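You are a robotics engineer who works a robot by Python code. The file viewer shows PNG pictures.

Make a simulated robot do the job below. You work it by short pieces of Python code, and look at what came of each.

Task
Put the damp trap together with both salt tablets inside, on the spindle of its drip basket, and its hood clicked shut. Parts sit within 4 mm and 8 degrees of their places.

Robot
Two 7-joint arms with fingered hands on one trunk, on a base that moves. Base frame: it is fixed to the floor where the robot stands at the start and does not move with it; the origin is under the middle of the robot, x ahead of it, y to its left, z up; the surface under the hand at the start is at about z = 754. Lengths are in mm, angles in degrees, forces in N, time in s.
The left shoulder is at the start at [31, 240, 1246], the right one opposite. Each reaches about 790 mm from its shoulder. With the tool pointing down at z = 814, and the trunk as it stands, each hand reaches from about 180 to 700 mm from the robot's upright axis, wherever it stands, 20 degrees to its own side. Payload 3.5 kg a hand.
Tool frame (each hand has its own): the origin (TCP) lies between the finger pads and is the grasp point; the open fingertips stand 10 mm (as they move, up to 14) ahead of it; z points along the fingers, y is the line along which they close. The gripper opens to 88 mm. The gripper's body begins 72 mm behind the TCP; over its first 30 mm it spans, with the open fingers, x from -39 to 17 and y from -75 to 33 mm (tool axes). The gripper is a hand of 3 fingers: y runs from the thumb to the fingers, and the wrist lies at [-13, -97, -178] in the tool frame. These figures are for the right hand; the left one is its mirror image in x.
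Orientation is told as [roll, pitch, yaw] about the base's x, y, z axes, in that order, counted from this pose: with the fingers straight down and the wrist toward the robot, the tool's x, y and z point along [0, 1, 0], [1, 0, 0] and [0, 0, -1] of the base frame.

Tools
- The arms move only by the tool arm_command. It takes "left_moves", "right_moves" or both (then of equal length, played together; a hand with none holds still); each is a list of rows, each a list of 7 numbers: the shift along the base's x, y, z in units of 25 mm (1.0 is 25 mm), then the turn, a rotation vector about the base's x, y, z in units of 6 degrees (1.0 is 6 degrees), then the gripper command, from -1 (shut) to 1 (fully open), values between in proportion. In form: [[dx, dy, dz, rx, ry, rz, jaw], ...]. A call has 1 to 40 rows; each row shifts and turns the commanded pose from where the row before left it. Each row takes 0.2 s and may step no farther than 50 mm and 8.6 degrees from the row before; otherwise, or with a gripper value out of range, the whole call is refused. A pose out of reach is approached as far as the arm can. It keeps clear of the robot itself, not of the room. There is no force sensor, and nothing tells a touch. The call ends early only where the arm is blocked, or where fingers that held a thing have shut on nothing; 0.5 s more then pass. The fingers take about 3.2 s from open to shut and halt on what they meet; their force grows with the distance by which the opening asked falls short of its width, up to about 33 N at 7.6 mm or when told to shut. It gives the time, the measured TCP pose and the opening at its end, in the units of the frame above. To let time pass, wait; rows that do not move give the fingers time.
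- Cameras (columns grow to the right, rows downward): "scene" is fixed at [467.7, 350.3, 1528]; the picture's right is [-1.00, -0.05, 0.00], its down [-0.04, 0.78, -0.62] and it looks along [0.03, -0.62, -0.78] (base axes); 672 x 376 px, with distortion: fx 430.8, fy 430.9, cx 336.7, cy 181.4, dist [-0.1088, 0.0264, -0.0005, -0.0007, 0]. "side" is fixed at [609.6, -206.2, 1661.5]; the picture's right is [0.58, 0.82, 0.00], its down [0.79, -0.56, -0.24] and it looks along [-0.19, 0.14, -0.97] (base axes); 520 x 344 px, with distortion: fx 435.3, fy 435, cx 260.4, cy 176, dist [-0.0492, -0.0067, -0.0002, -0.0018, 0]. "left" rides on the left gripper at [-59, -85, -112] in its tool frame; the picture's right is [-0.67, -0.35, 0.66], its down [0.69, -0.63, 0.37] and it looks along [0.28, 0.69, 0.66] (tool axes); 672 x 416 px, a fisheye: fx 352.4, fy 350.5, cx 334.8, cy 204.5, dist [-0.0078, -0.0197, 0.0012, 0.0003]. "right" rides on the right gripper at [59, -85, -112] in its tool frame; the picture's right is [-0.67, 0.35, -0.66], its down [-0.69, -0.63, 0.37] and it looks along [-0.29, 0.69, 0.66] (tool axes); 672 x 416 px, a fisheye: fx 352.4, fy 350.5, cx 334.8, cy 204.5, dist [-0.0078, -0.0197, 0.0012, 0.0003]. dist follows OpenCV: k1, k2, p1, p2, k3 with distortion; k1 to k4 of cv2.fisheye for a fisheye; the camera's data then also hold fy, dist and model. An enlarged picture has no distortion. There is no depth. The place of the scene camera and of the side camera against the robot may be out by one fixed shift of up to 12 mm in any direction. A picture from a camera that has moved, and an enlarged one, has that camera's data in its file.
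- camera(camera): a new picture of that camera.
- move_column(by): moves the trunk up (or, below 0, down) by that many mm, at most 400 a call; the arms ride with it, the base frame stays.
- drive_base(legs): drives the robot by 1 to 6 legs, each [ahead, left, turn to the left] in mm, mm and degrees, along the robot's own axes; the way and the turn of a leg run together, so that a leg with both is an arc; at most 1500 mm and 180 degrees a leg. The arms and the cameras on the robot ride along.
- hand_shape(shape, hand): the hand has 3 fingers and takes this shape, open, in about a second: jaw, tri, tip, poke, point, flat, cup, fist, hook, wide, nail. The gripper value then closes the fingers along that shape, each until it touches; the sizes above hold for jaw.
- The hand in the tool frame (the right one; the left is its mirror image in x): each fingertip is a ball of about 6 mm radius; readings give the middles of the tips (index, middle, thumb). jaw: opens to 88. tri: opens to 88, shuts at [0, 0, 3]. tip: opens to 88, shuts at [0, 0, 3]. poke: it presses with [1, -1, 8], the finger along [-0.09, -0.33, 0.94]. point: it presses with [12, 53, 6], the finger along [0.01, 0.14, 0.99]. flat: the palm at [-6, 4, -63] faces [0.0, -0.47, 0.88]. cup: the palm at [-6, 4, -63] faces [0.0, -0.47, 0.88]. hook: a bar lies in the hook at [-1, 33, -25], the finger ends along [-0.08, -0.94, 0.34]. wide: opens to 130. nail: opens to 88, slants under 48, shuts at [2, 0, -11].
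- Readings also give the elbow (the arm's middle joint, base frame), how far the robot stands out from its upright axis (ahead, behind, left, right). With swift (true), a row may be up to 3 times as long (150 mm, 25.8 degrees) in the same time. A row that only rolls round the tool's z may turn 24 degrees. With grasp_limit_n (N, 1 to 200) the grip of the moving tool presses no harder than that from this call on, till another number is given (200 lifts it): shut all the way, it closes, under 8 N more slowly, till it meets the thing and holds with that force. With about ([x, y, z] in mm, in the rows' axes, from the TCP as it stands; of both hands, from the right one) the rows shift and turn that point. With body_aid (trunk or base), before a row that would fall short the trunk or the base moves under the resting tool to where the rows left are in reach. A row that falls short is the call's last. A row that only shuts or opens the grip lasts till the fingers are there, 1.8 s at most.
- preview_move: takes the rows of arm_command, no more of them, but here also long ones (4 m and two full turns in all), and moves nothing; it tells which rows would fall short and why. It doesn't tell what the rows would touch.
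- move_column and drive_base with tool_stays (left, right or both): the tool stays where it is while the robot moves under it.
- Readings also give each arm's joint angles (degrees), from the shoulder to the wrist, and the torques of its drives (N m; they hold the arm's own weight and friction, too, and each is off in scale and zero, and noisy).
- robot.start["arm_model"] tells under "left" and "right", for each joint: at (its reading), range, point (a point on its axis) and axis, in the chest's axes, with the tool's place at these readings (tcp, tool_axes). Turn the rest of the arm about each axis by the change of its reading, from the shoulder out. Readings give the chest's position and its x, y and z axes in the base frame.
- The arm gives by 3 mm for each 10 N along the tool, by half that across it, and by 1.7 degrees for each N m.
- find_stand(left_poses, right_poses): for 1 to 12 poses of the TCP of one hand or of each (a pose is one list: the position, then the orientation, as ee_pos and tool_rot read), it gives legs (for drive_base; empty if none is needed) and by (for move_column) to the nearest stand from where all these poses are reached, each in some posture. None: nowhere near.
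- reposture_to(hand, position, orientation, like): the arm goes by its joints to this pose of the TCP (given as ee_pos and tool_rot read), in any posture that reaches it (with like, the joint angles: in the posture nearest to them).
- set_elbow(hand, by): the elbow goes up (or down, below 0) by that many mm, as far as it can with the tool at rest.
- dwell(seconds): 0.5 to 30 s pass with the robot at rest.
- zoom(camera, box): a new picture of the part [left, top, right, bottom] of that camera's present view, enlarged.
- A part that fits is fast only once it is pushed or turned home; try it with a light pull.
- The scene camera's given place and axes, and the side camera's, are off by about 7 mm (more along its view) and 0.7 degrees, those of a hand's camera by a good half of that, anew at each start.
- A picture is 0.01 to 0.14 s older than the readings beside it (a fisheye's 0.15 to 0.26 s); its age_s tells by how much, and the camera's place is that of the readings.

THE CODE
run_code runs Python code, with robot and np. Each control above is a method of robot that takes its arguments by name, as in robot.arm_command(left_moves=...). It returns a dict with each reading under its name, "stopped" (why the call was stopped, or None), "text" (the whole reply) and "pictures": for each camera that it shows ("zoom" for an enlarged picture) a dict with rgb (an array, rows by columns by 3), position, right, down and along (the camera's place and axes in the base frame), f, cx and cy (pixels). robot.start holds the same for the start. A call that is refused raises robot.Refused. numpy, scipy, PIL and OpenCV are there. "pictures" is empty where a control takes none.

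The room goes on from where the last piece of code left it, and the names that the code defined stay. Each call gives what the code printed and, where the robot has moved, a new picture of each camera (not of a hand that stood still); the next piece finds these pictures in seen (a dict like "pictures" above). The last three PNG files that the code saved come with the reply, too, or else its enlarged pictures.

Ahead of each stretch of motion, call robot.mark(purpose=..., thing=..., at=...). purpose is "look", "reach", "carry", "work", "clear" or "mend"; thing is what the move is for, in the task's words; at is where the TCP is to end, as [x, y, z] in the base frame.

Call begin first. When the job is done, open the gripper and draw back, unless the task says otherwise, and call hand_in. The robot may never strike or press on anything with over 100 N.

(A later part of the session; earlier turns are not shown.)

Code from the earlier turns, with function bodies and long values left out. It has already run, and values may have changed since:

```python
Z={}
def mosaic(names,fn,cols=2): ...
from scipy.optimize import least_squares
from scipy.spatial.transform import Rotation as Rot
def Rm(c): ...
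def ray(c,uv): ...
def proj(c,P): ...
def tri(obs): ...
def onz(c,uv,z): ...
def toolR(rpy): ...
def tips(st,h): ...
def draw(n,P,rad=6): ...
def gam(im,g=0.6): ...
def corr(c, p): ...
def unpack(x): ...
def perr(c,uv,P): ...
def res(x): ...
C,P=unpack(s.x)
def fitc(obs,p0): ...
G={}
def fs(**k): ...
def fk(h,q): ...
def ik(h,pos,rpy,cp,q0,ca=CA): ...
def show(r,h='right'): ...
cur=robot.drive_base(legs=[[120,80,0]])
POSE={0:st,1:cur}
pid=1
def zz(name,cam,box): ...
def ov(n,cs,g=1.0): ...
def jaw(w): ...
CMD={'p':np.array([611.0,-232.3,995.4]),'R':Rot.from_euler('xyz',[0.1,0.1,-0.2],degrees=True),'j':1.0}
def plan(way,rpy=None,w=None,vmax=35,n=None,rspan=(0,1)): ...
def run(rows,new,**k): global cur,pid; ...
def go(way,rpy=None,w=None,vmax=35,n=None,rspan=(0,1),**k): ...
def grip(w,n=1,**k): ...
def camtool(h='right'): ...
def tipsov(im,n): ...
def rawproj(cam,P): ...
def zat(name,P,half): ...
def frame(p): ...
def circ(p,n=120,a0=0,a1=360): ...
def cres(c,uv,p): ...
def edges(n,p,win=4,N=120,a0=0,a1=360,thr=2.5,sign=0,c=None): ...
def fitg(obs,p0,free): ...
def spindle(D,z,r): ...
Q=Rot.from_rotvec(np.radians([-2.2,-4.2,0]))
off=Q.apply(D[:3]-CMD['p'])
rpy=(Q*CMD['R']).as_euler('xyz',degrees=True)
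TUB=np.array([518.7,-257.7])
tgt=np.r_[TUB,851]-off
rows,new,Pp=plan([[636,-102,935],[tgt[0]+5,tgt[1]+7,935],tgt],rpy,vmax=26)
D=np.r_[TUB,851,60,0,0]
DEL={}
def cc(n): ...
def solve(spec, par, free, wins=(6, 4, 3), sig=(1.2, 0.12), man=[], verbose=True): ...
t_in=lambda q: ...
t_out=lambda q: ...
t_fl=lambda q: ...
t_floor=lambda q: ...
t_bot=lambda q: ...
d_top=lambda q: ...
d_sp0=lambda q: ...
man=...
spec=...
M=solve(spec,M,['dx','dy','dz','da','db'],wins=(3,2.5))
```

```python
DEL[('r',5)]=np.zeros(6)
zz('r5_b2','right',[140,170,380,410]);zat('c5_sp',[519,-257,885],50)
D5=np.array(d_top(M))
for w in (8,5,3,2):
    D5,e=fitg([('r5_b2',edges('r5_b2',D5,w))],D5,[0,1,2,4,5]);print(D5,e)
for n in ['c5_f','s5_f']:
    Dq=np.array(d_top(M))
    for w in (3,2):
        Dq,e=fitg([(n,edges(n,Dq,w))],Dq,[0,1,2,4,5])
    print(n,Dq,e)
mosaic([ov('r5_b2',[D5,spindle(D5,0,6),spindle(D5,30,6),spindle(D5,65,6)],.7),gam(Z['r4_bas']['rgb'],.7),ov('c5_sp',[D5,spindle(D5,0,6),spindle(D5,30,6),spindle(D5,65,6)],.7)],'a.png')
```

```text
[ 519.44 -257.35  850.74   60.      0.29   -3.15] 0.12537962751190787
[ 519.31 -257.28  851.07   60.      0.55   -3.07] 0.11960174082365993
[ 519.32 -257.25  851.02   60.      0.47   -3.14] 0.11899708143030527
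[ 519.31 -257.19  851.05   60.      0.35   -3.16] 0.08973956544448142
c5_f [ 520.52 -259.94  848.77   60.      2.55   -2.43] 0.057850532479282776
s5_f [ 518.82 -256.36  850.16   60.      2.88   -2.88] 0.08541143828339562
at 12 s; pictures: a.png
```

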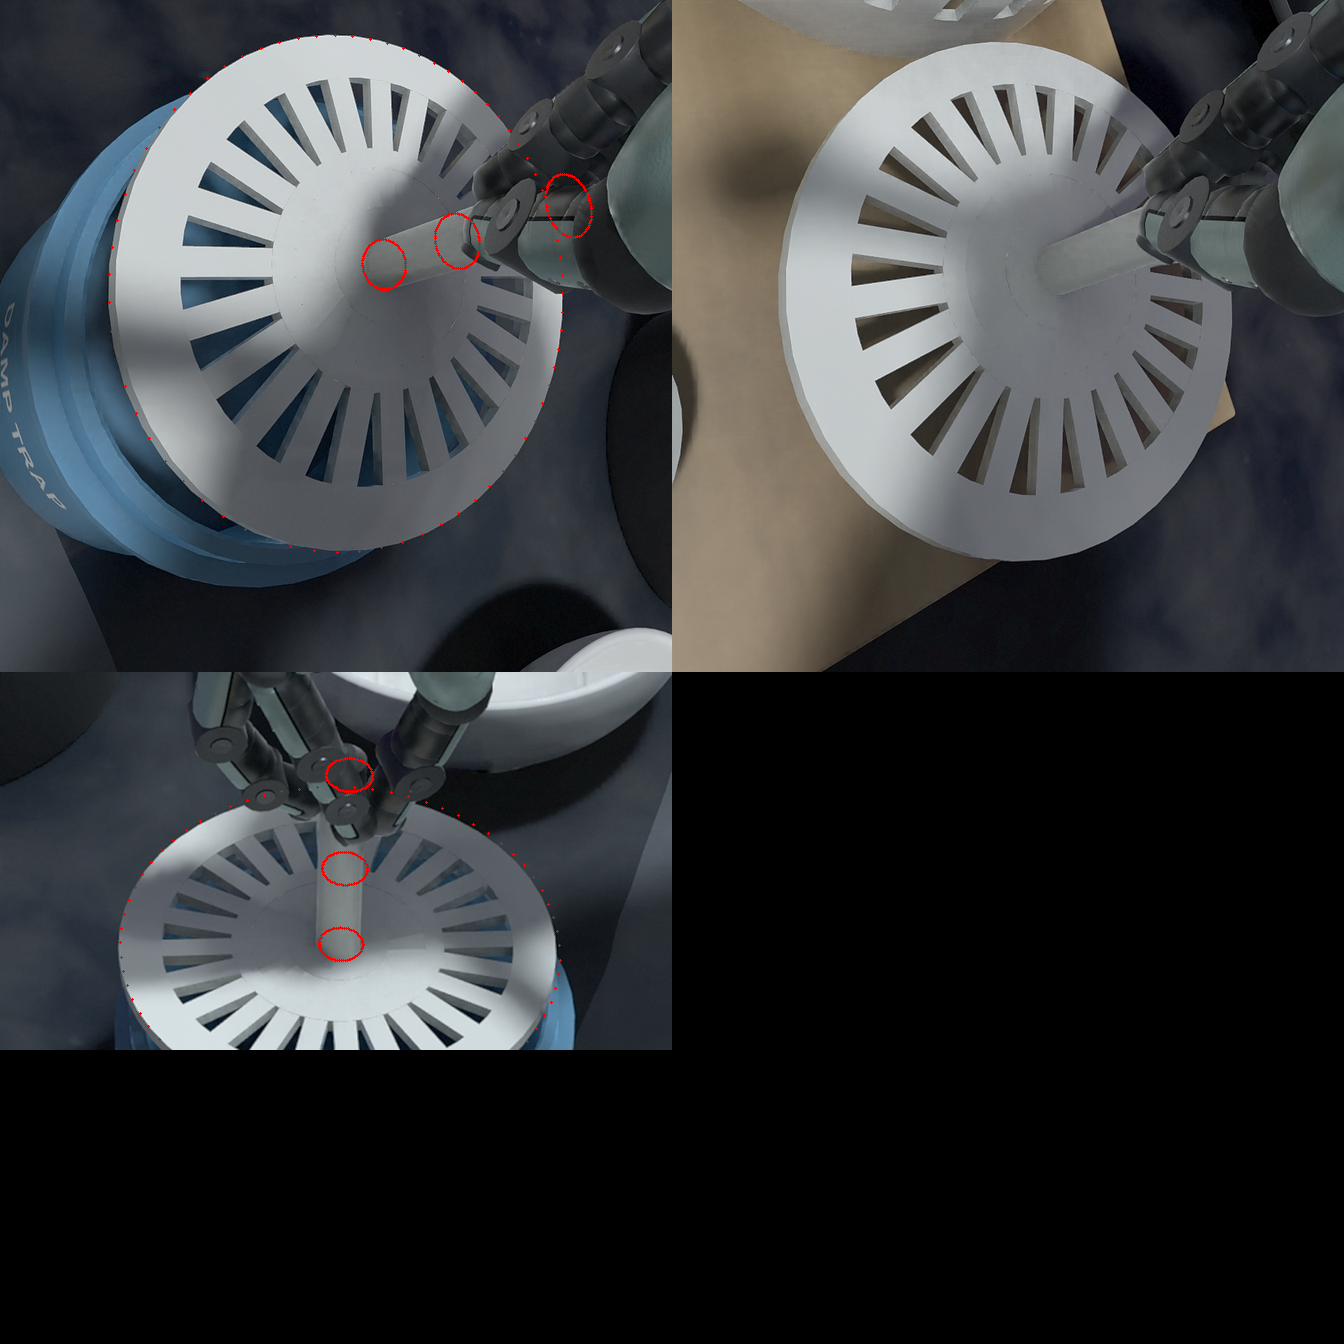

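```python
Dn=np.array([519.8,-256.4,852.6])
Q=Rot.from_rotvec(np.radians([-2.0,2.0,0]))
off=Q.apply(Dn-CMD['p']-[0,0,3]);rpy=(Q*CMD['R']).as_euler('xyz',degrees=True)
tgt=np.r_[M['tx'],M['ty'],831.2]-off-[0,0,3];print(tgt,rpy)
go([tgt+[0,0,14],tgt],rpy,n=5,rspan=(0,.5))
print(camtool())
zz('r6_bas','right',[110,150,380,416]);zat('c6_f',[519,-258,835],65);zat('s6_f',[519,-258,832],72)
M.update(dx=M['tx'],dy=M['ty'],dz=831.2,da=0,db=0)
mosaic([ov(n,[f(M) for f in (t_fl,d_top,d_sp0)],.7) for n in ['r6_bas','s6_f','c6_f']],'a.png')
```

```text
[ 518.08 -255.74  884.5 ] [-4.63 -1.03 15.15]
stopped: None t 13.9
  ee_pos [518.8, -254.5, 887.1]
  tool_rot [-4.4, -0.9, 15.1]
  width 0.1
  fingertips [[5.3, -1.9, 2.1], [-9.0, 7.3, 2.9], [-0.3, -8.9, 3.5]]
  joint angles [-2.7, 40.3, -2.8, 118.8, 56.9, -79.5, 26.5]
  joint torques [2.65, 6.78, 3.59, 2.2, -0.24, -0.1, 0.02]
  elbow [150.4, -356.6, 1014.2]
  base [126.4, 81.1, -0.1] chest [108.5, 76.5, 1246.8]
  cmd [ 518.08 -255.74  884.5 ] diff [0.72 1.24 2.6 ]
[ 517.34 -256.51  886.8 ]
at 14 s; pictures: scene, right, side, a.png
```

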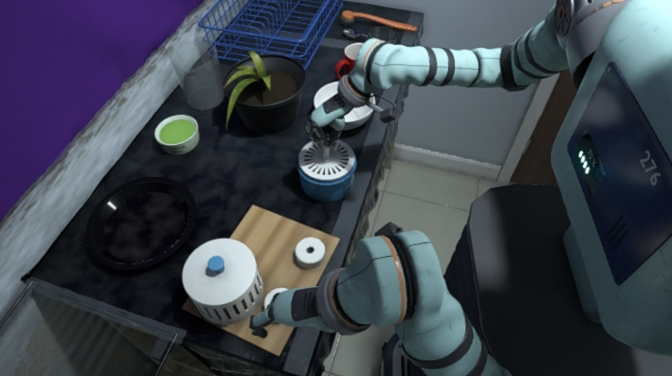

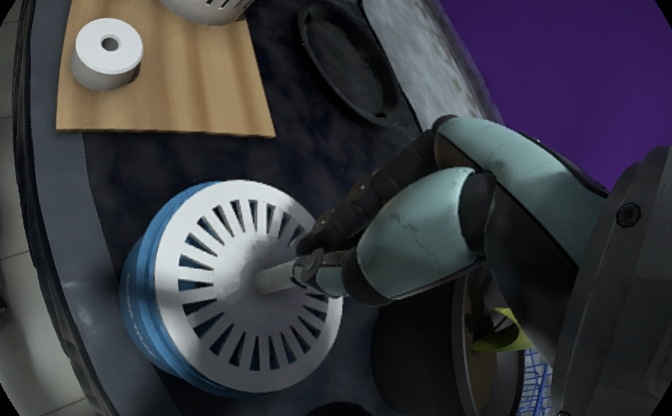

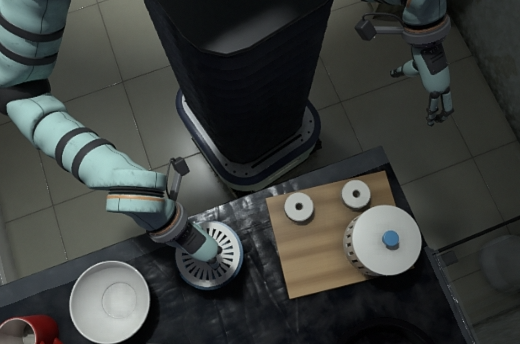

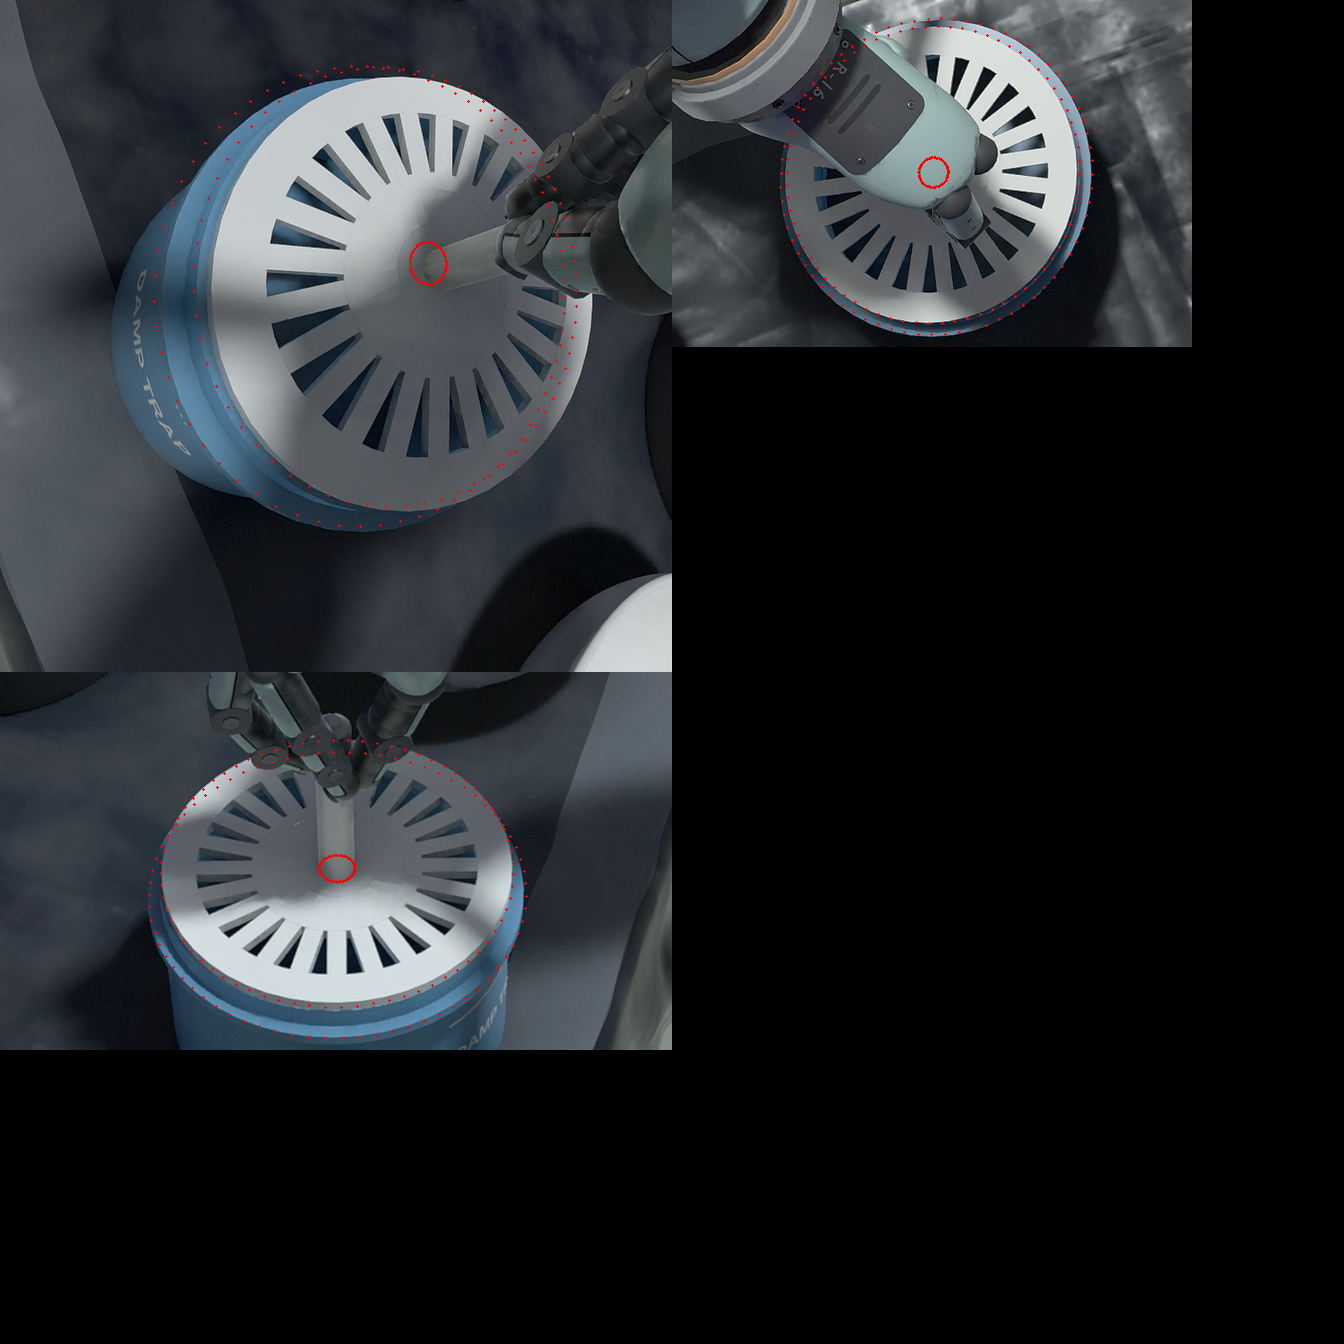

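```python
robot.mark(purpose='clear',thing='drip basket',at=[518,-256,925])
grip(44)
robot.mark(purpose='reach',thing='first salt tablet',at=[538,-61,780])
rows,new,Pp=plan([[518,-256,940],[523,-205,940],[538.5,-62.5,900],[538.5,-62.5,806]],[0,0,15],80)
print(Pp);print(robot.preview_move(right_moves=rows)['text'])
run(rows,new)
print(camtool())
zat('r7_t',[539,-59,790],55);zat('l7_t',[539,-59,800],65);zat('c7_f',[519,-258,850],70);zat('s7_f',[519,-258,832],72)
mosaic([tipsov(ov(n,[G['tabA'],G['tabA_hole']],.7),n) for n in ['r7_t','l7_t']]+[ov(n,[f(M) for f in (t_fl,d_top,d_sp0)],.7) for n in ['s7_f','c7_f']],'a.png')
```

```text
stopped: None t 15.4
  ee_pos [518.6, -254.8, 886.7]
  tool_rot [-4.4, -0.9, 15.0]
  width 42.7
  fingertips [[4.7, 27.7, 3.1], [-9.7, 28.3, 2.6], [-0.8, -29.0, 2.4]]
  joint angles [-2.8, 40.3, -2.8, 118.8, 56.8, -79.4, 26.4]
  joint torques [3.55, 6.88, 4.42, 3.48, -0.09, 0.32, 0.03]
  elbow [148.5, -355.6, 1013.0]
  base [126.4, 81.0, -0.1] chest [108.5, 76.4, 1246.8]
  cmd [ 518.08 -255.74  884.5 ] diff [0.52 0.94 2.2 ]
[[ 518.08 -255.74  884.5 ]
 [ 518.09 -255.56  894.49]
 [ 518.24 -253.83  911.43]
 [ 519.01 -245.74  932.53]
 [ 521.46 -220.93  939.46]
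 [ 524.58 -190.99  934.46]
 [ 527.95 -159.6   926.99]
 [ 531.39 -127.88  918.18]
 [ 534.47  -99.51  903.06]
 [ 536.64  -79.56  880.28]
 [ 537.82  -68.78  855.29]
 [ 538.32  -64.16  832.96]
 [ 538.48  -62.71  815.98]
 [ 538.5   -62.5   806.  ]]
every row is in reach
right fingertips at the last pose, as now bent (base frame): [[563.0, -49.0, 805.0], [567.0, -63.0, 805.0], [509.0, -68.0, 805.0]]
stopped: None t 18.4
  ee_pos [539.3, -60.6, 808.8]
  tool_rot [0.0, -0.1, 15.0]
  width 80.0
  fingertips [[5.5, 45.8, 4.1], [-8.5, 46.5, 3.9], [0.2, -45.7, 1.7]]
  joint angles [10.0, 22.5, -30.6, 106.0, 30.2, -76.8, 45.9]
  joint torques [5.31, 2.13, 3.05, 4.8, -0.15, 0.27, 0.04]
  elbow [211.6, -262.7, 966.2]
  base [126.4, 81.0, -0.1] chest [109.2, 78.3, 1247.1]
  cmd [538.5 -62.5 806. ] diff [0.8 1.9 2.8]
[537.46 -62.04 808.15]
at 19 s; pictures: scene, right, side, a.png
```

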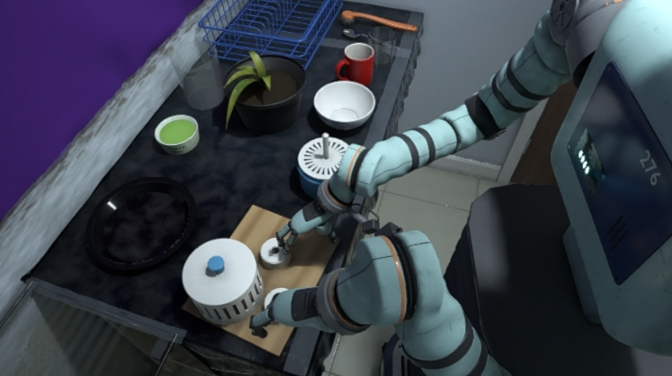

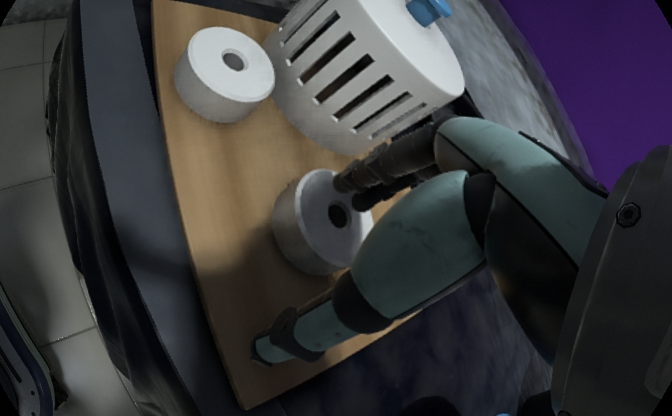

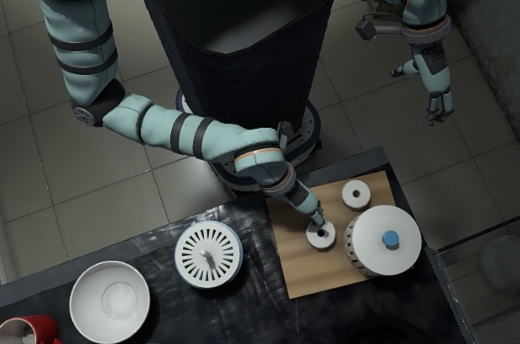

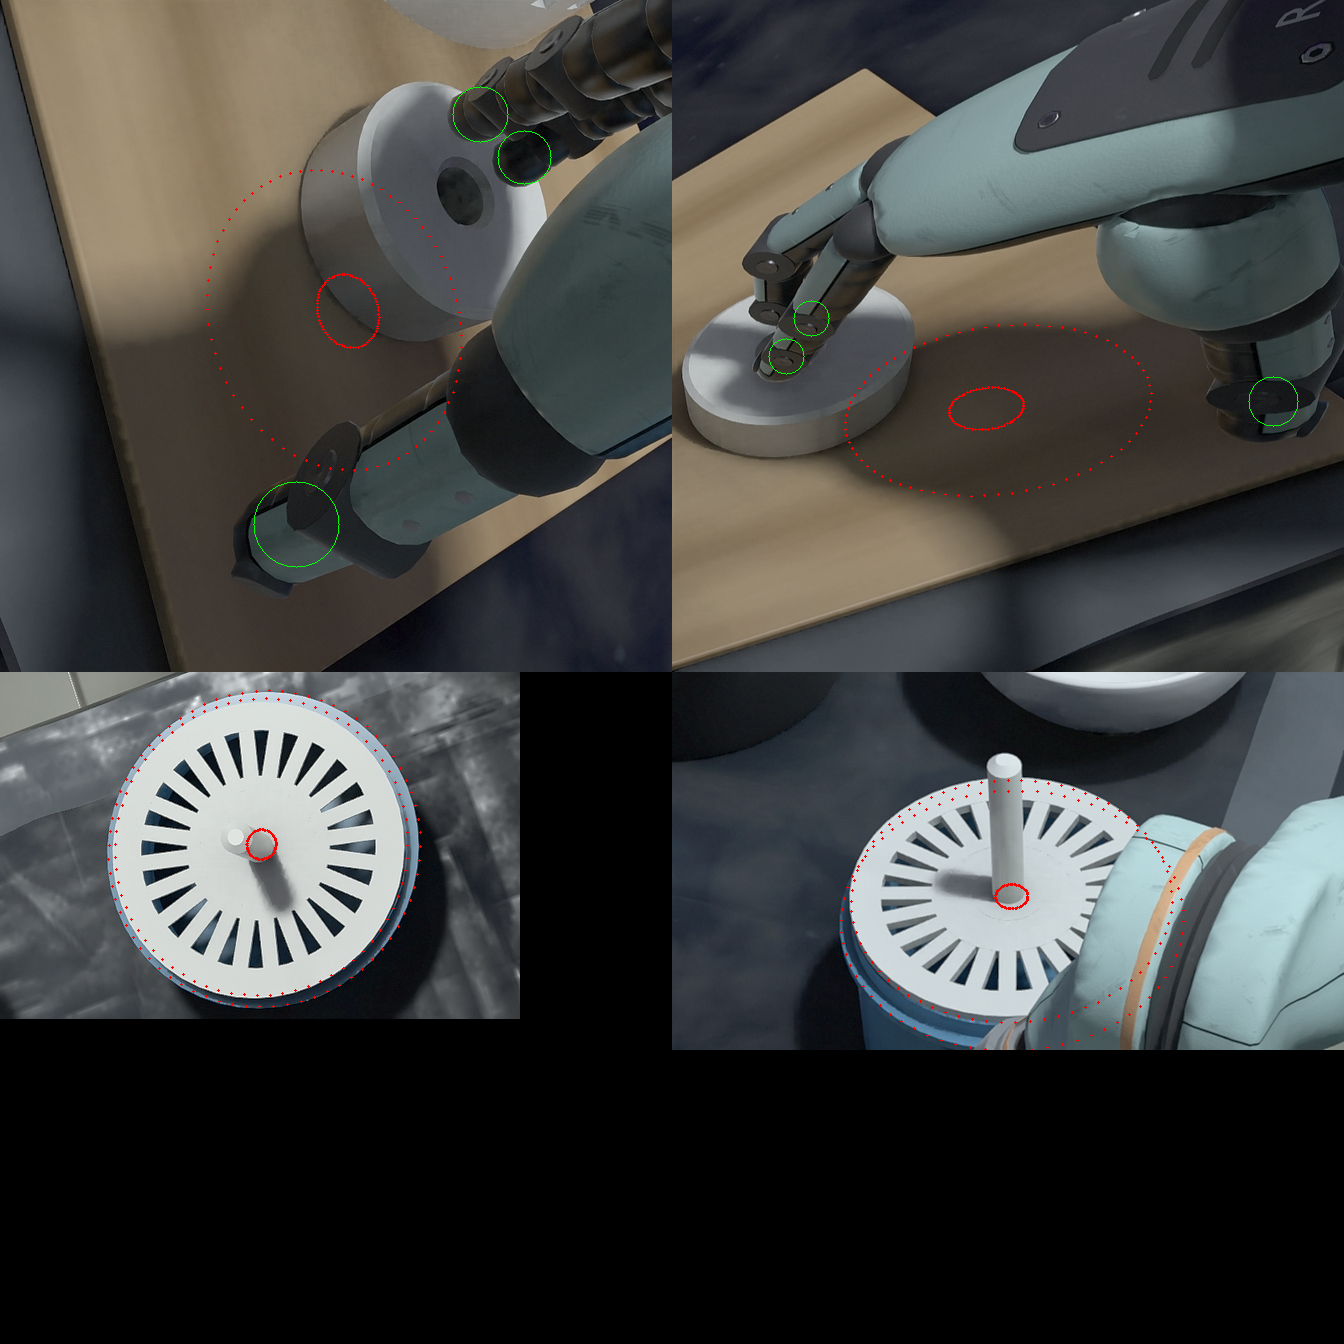

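```python
zat('r7_t',[598,-63,780],45);zat('l7_t',[598,-63,780],45);zat('c7_t',[598,-63,780],45);zat('s7_t',[598,-63,780],45)
print(tri([(cc('c_all'),(0,0)),(cc('s_all'),(0,0))]) and '')
A=np.array([598,-63,785.8,7.15])
mosaic([ov(n,[A,A+[0,0,0,21.6]],.7) for n in ['r7_t','l7_t','s7_t','c7_t']],'a.png')
zz('s7_all','side',[260,160,430,310]);zz('c7_all','scene',[170,190,350,360]);zz('r7_all','right',[160,0,470,200]);zz('l7_all','left',[410,30,672,270])
mosaic([ov(n,[G['tabB'],G['tabB_hole'],G['knob'],G['hood_top']],.7) for n in ['r7_all','l7_all','s7_all','c7_all']],'b.png')
print(cur['text'])
```

```text
time_s: 18.4
left_ee_pos: [517.5, 165.9, 993.2]
left_tool_rot: [0.1, 0.2, -0.1]
left_width: 87.6
left_shape: jaw
left_fingertips: [[-4.8, 48.7, 2.6], [9.1, 50.1, 2.6], [0.0, -49.6, 0.4]]
left_joint angles: [17.5, -5.4, -21.8, 128.2, 37.0, -139.4, 71.2]
left_joint torques: [5.21, -2.64, 0.37, 2.91, -0.11, 0.25, 0.0]
left_elbow: [247.3, 274.7, 964.1]
right_ee_pos: [539.3, -60.6, 808.8]
right_tool_rot: [0.0, -0.1, 15.0]
right_width: 80.0
right_shape: jaw
right_fingertips: [[5.5, 45.8, 4.1], [-8.5, 46.5, 3.9], [0.2, -45.7, 1.7]]
right_joint angles: [10.0, 22.5, -30.6, 106.0, 30.2, -76.8, 45.9]
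right_joint torques: [5.31, 2.13, 3.05, 4.8, -0.15, 0.27, 0.04]
right_elbow: [211.6, -262.7, 966.2]
right joints allow a turn about the tool's z of: [50.0, -280.0]
trunk travel left (down, up): [-322.0, 133.0]
robot x, y, heading: [126.4, 81.0, -0.1]
stands out: [482.0, 256.0, 302.0, 411.0]
chest position: [109.2, 78.3, 1247.1]
chest axes: [[0.9988, -0.004, -0.0496], [0.004, 1.0, 0.0005], [0.0496, -0.0007, 0.9988]]
at 19 s; pictures: a.png, b.png
```

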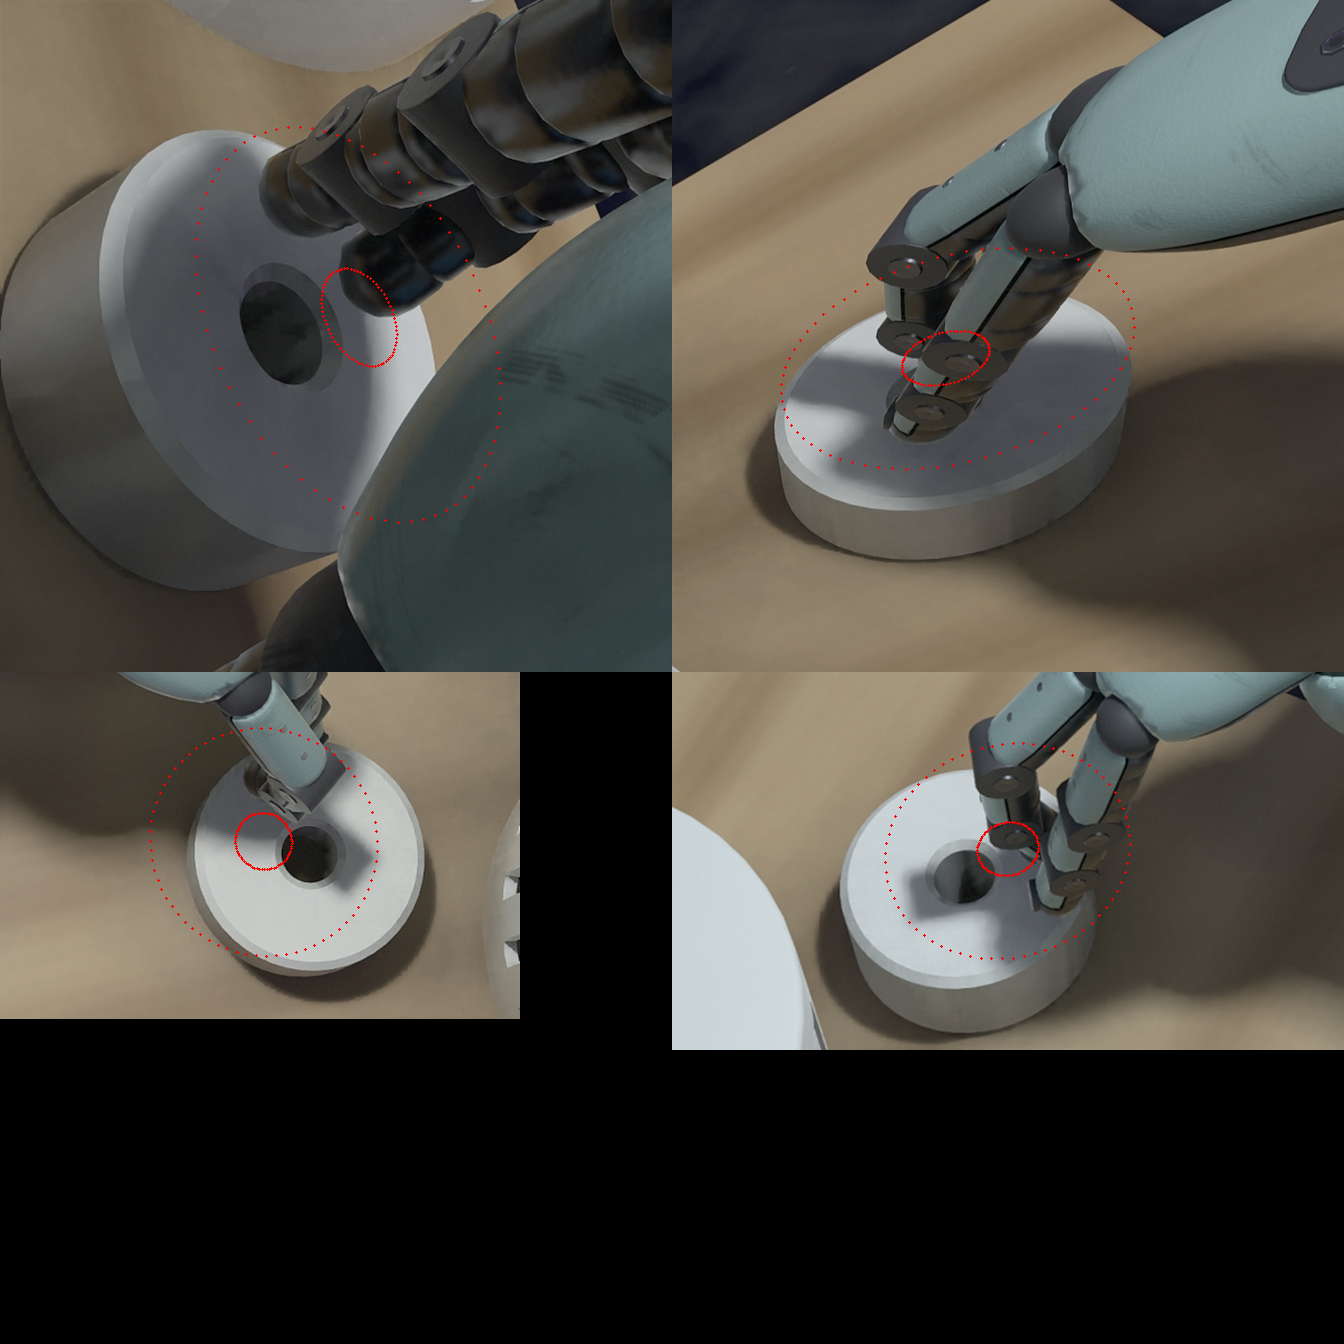

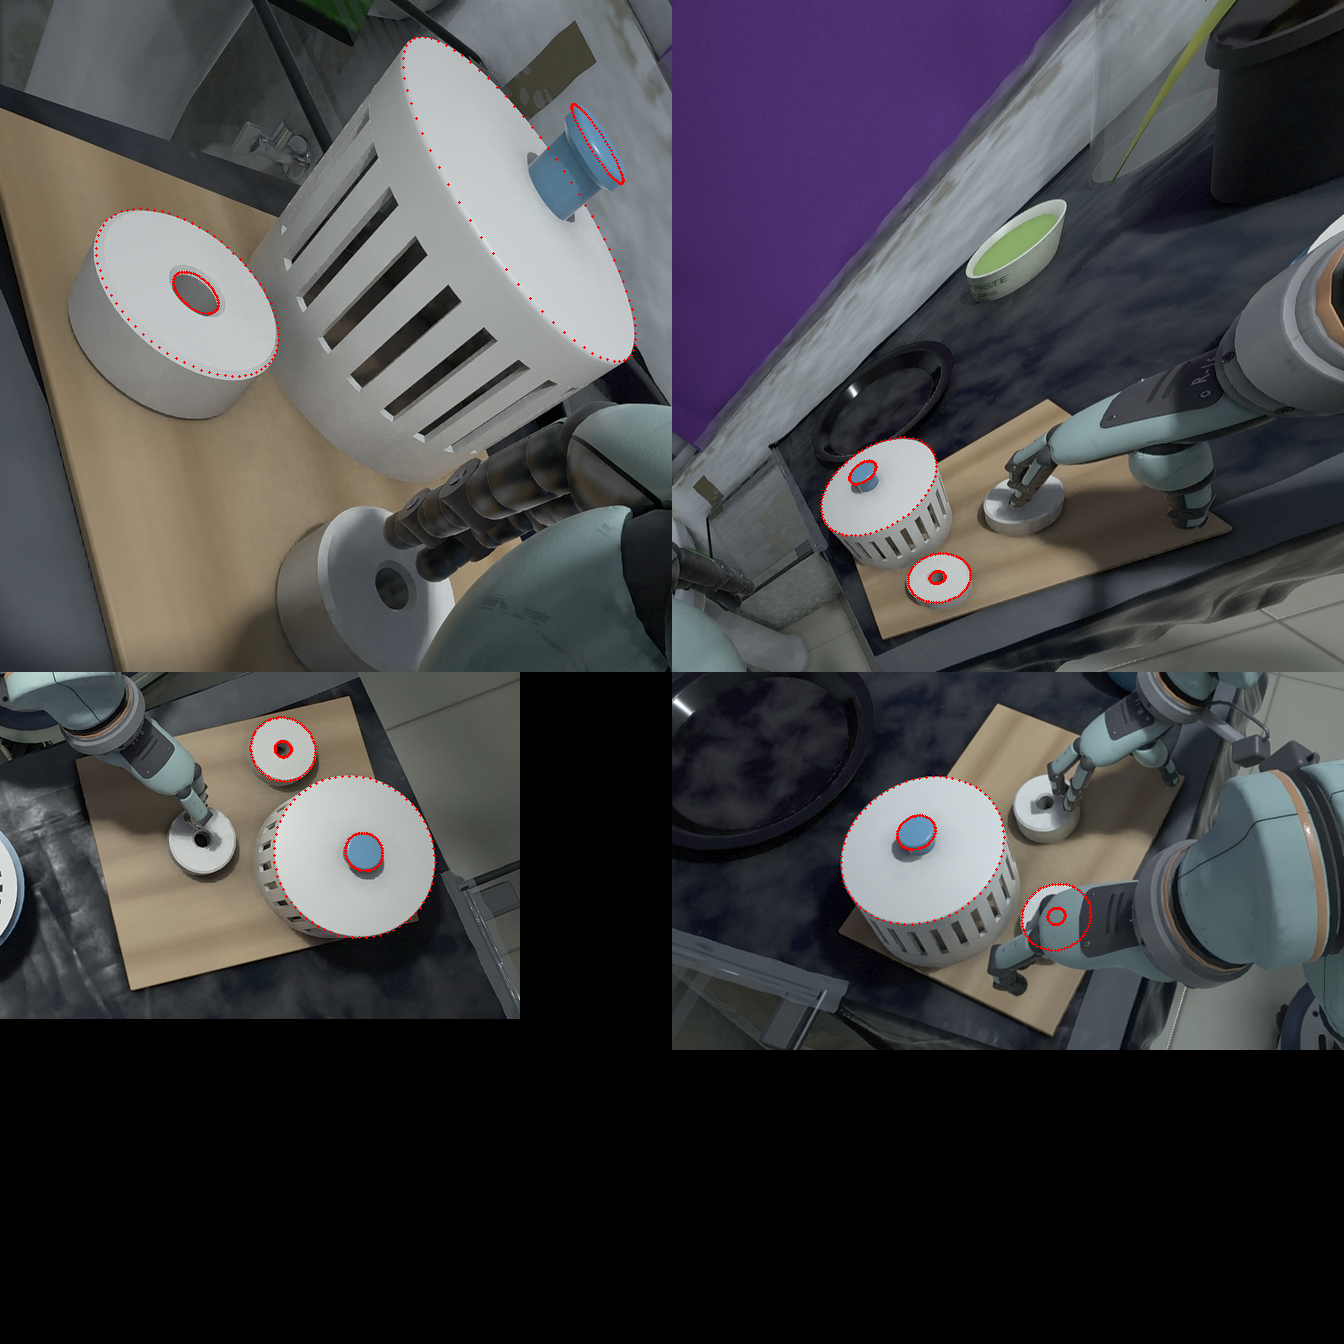

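```python
M.update(ax=607,ay=-55,az=785.8,ar=28.8,aa=0,ab=0,hr=7.1)
a_out=lambda q:[q['ax'],q['ay'],q['az'],q['ar'],q['aa'],q['ab']]
a_hole=lambda q:[q['ax'],q['ay'],q['az'],q['hr'],q['aa'],q['ab']]
a_bot=lambda q:spindle(np.array(a_out(q)),-22.5,q['ar'])
for n,u in [('r7_t',(281,333)),('s7_t',(310,182)),('c7_t',(292,205))]: print(n,onz(cc(n),u,785.8))
print(tri([(cc(n),u) for n,u in [('r7_t',(281,333)),('s7_t',(310,182)),('c7_t',(292,205))]]))
print('spindle top',tri([(cc('s7_f'),(236,165)),(cc('c7_f'),(333,89))]))
spec=[(n,d_top,{}) for n in ['s7_f','c7_f']]
M=solve(spec,M,['dx','dy','dz','da','db'],wins=(4,3,2.5))
zat('c7_g',[555,-225,825],35)
mosaic([ov(n,[f(M) for f in (t_fl,d_top,d_sp0)]+[spindle(np.array(d_top(M)),68.3,3)],.7) for n in ['s7_f','c7_f']]+[gam(Z['c7_g']['rgb'])],'a.png')
```

```text
r7_t [582.93 -57.34 785.8 ]
s7_t [607.39 -55.29 785.8 ]
c7_t [607.23 -55.01 785.8 ]
(array([606.7, -58.6, 770.4]), [np.float64(5.5), np.float64(5.9), np.float64(5.1)])
spindle top (array([ 519.3, -259.6,  901.9]), [np.float64(0.3), np.float64(0.3)])
{'dx': 518.94, 'dy': -259.86, 'dz': 831.32, 'da': 0.47, 'db': -1.23}
{}
[('s7_f', 120, 0.19), ('c7_f', 93, 0.22)]
at 19 s; pictures: a.png
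```

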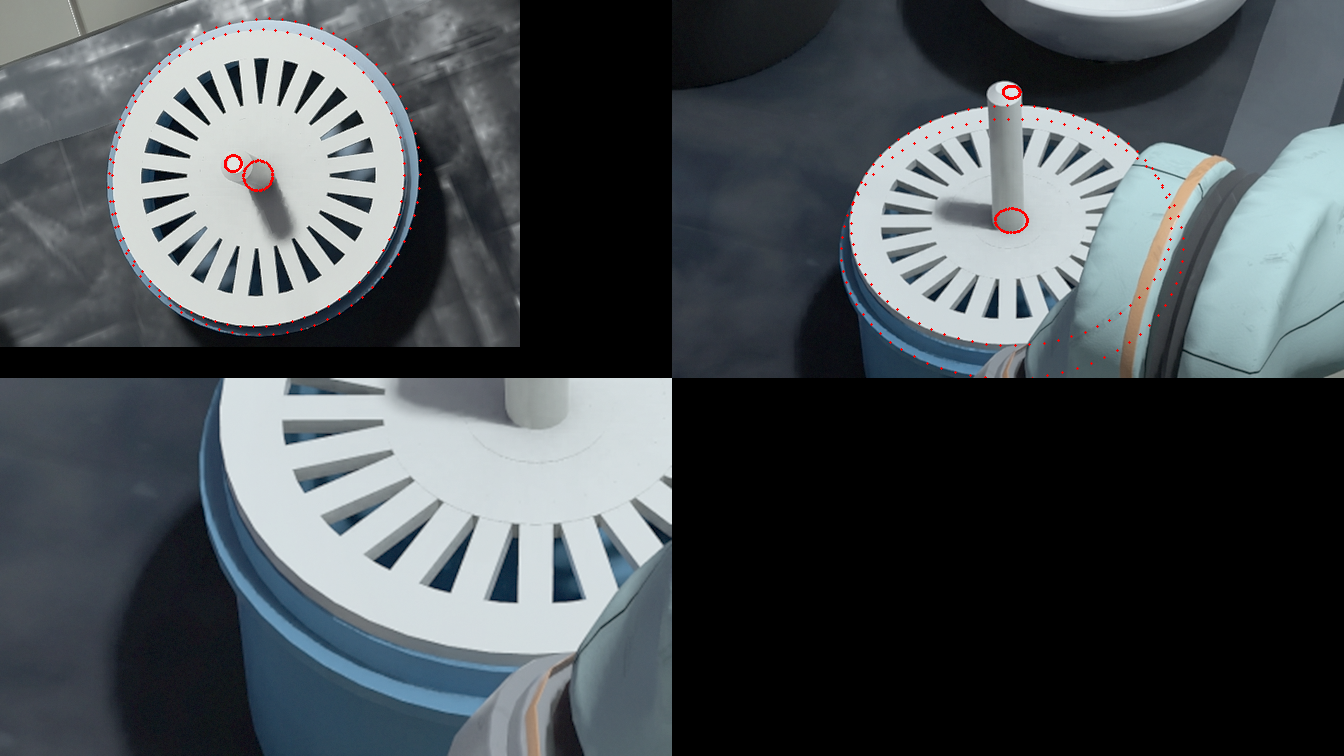

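```python
print([(n,Z[n]['age_s']) for n in ['r7_t','l7_t','s7_t','c7_t']])
cur=robot.dwell(seconds=0.5);pid+=1;POSE[pid]=cur;show(cur)
for n in ['r8_t','l8_t','c8_t','s8_t']: zat(n,[607,-55,780],55)
A=np.array([607.3,-55.1,785.8,7.15])
mosaic([ov(n,[A,A+[0,0,0,21.6]],.7) for n in ['r8_t','l8_t','s8_t','c8_t']],'a.png')
```

```text
[('r7_t', 0.22), ('l7_t', 0.179), ('s7_t', 0.089), ('c7_t', 0.09)]
stopped: None t 19.2
  ee_pos [539.2, -60.8, 809.0]
  tool_rot [0.0, -0.1, 15.0]
  width 80.0
  fingertips [[5.5, 45.8, 4.1], [-8.5, 46.5, 3.9], [0.2, -45.7, 1.7]]
  joint angles [9.9, 22.5, -30.6, 106.1, 30.2, -76.9, 45.9]
  joint torques [5.84, 2.22, 3.0, 4.48, -0.15, 0.26, 0.04]
  elbow [211.6, -262.7, 966.2]
  base [126.4, 81.0, -0.1] chest [109.1, 78.3, 1247.1]
at 19 s; pictures: scene, side, a.png
```

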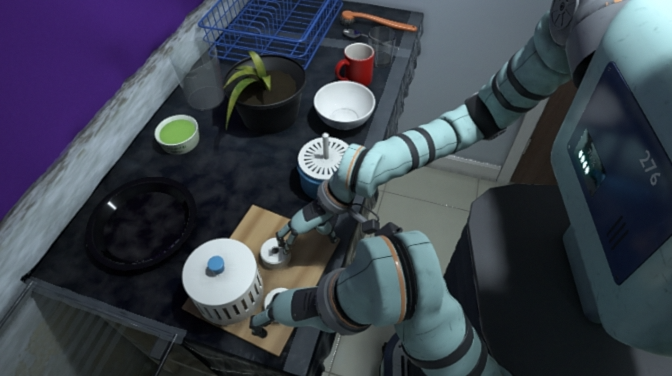

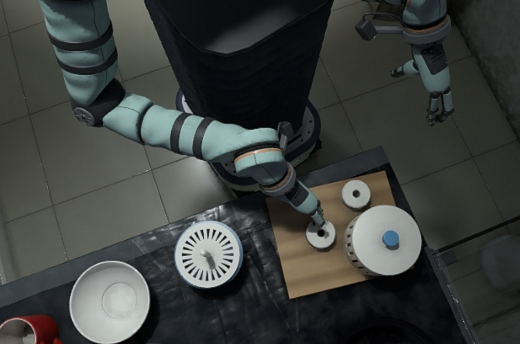

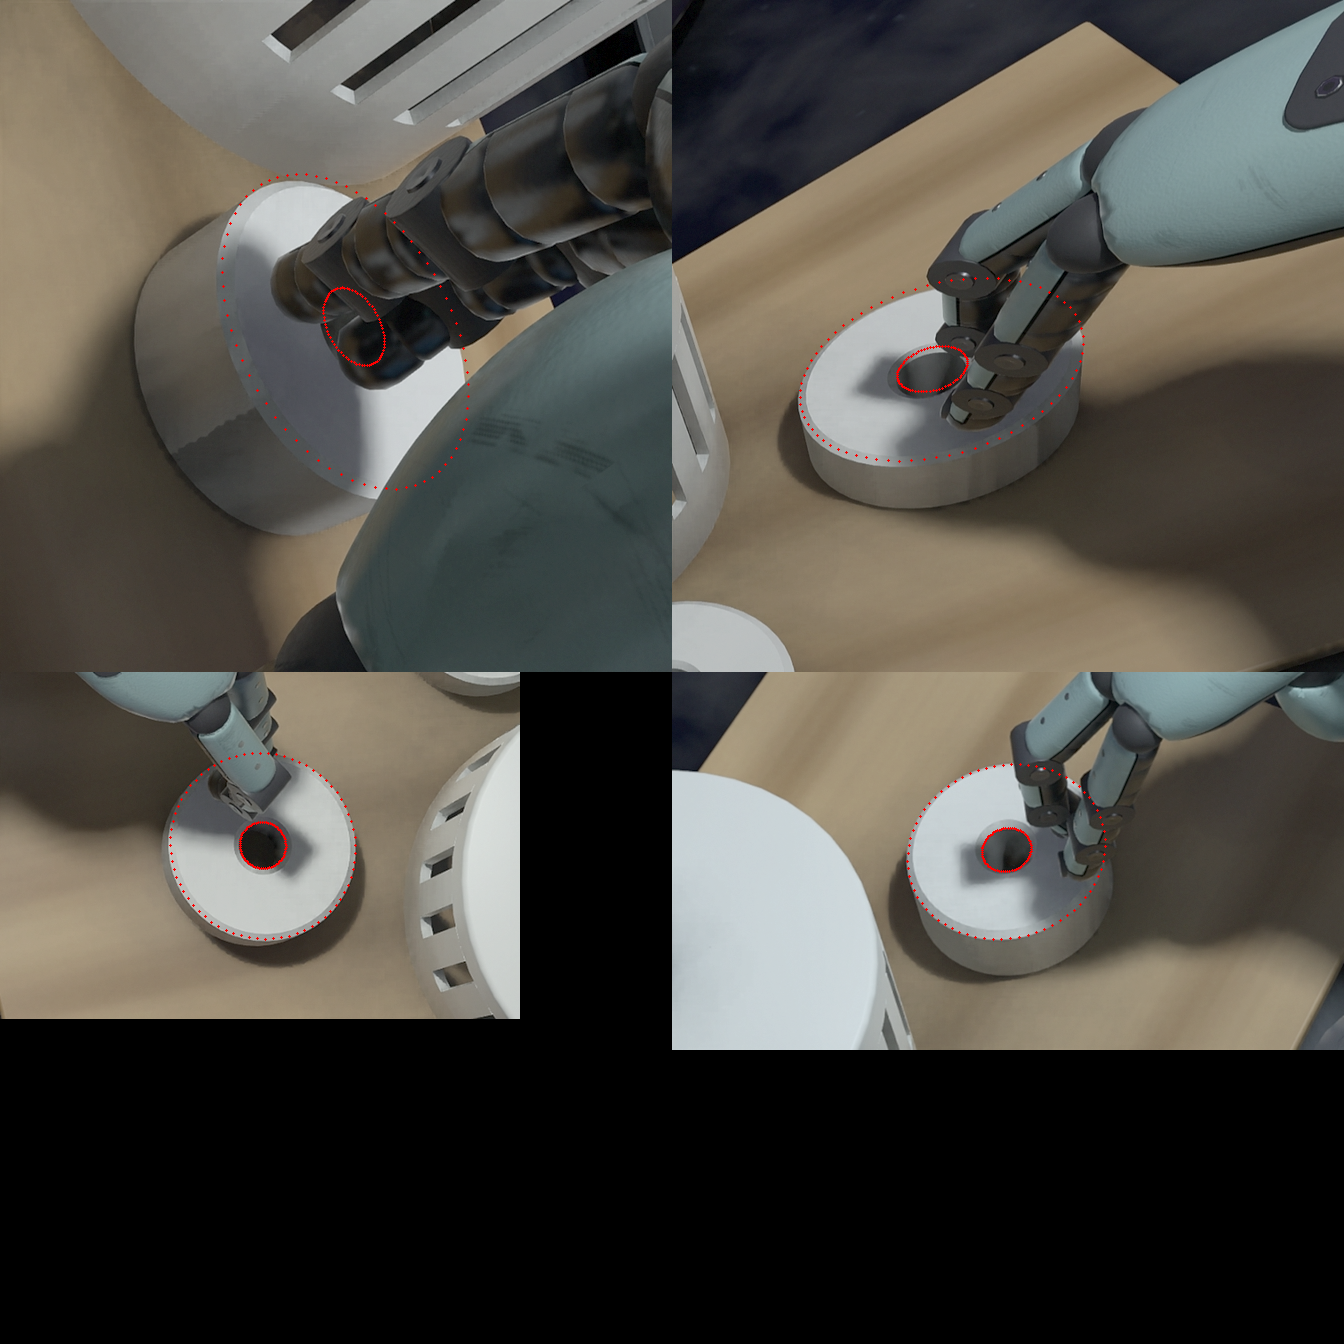

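```python
robot.mark(purpose='reach',thing='first salt tablet',at=[607,-56,780])
rows,new,Pp=plan([[575,-60,814],[606.4,-57.3,814],[606.4,-57.3,800],[606.4,-57.3,778.5]],[0,0,-15],n=9,rspan=(0,.68))
print(Pp,np.array(rows)[:,5]*6);print(robot.preview_move(right_moves=rows)['text'])
run(rows,new)
print(camtool())
for n in ['r9_t','l9_t','c9_t','s9_t']: zat(n,[607,-55,780],62)
mosaic([tipsov(ov(n,[A,A+[0,0,0,21.6]],.7),n) for n in ['r9_t','l9_t','s9_t','c9_t']],'a.png')
```

```text
[[538.5  -62.5  806.  ]
 [543.75 -62.14 807.13]
 [553.25 -61.48 809.07]
 [565.84 -60.58 811.37]
 [580.35 -59.49 813.38]
 [595.57 -58.23 813.8 ]
 [606.4  -57.3  806.43]
 [606.4  -57.3  793.6 ]
 [606.4  -57.3  783.88]
 [606.4  -57.3  778.5 ]] [-2.36 -4.27 -5.63 -6.45 -6.72 -4.58 -0.   -0.   -0.  ]
every row is in reach
right fingertips at the last pose, as now bent (base frame): [[651.0, -63.0, 776.0], [647.0, -76.0, 776.0], [561.0, -44.0, 778.0]]
stopped: None t 21.4
  ee_pos [605.7, -55.7, 780.0]
  tool_rot [-0.2, 0.2, -15.0]
  width 80.0
  fingertips [[5.5, 45.8, 4.1], [-8.5, 46.5, 3.9], [0.2, -45.7, 1.7]]
  joint angles [21.1, 12.4, -32.4, 85.0, 14.4, -83.7, 79.8]
  joint torques [7.73, 1.21, 2.58, 4.7, -0.26, 0.07, 0.01]
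  elbow [270.1, -201.0, 970.2]
  base [126.4, 81.1, -0.1] chest [109.6, 78.7, 1247.3]
  cmd [606.4 -57.3 778.5] diff [-0.7  1.6  1.5]
[604.65 -55.97 780.21]
at 21 s; pictures: scene, right, side, a.png
```

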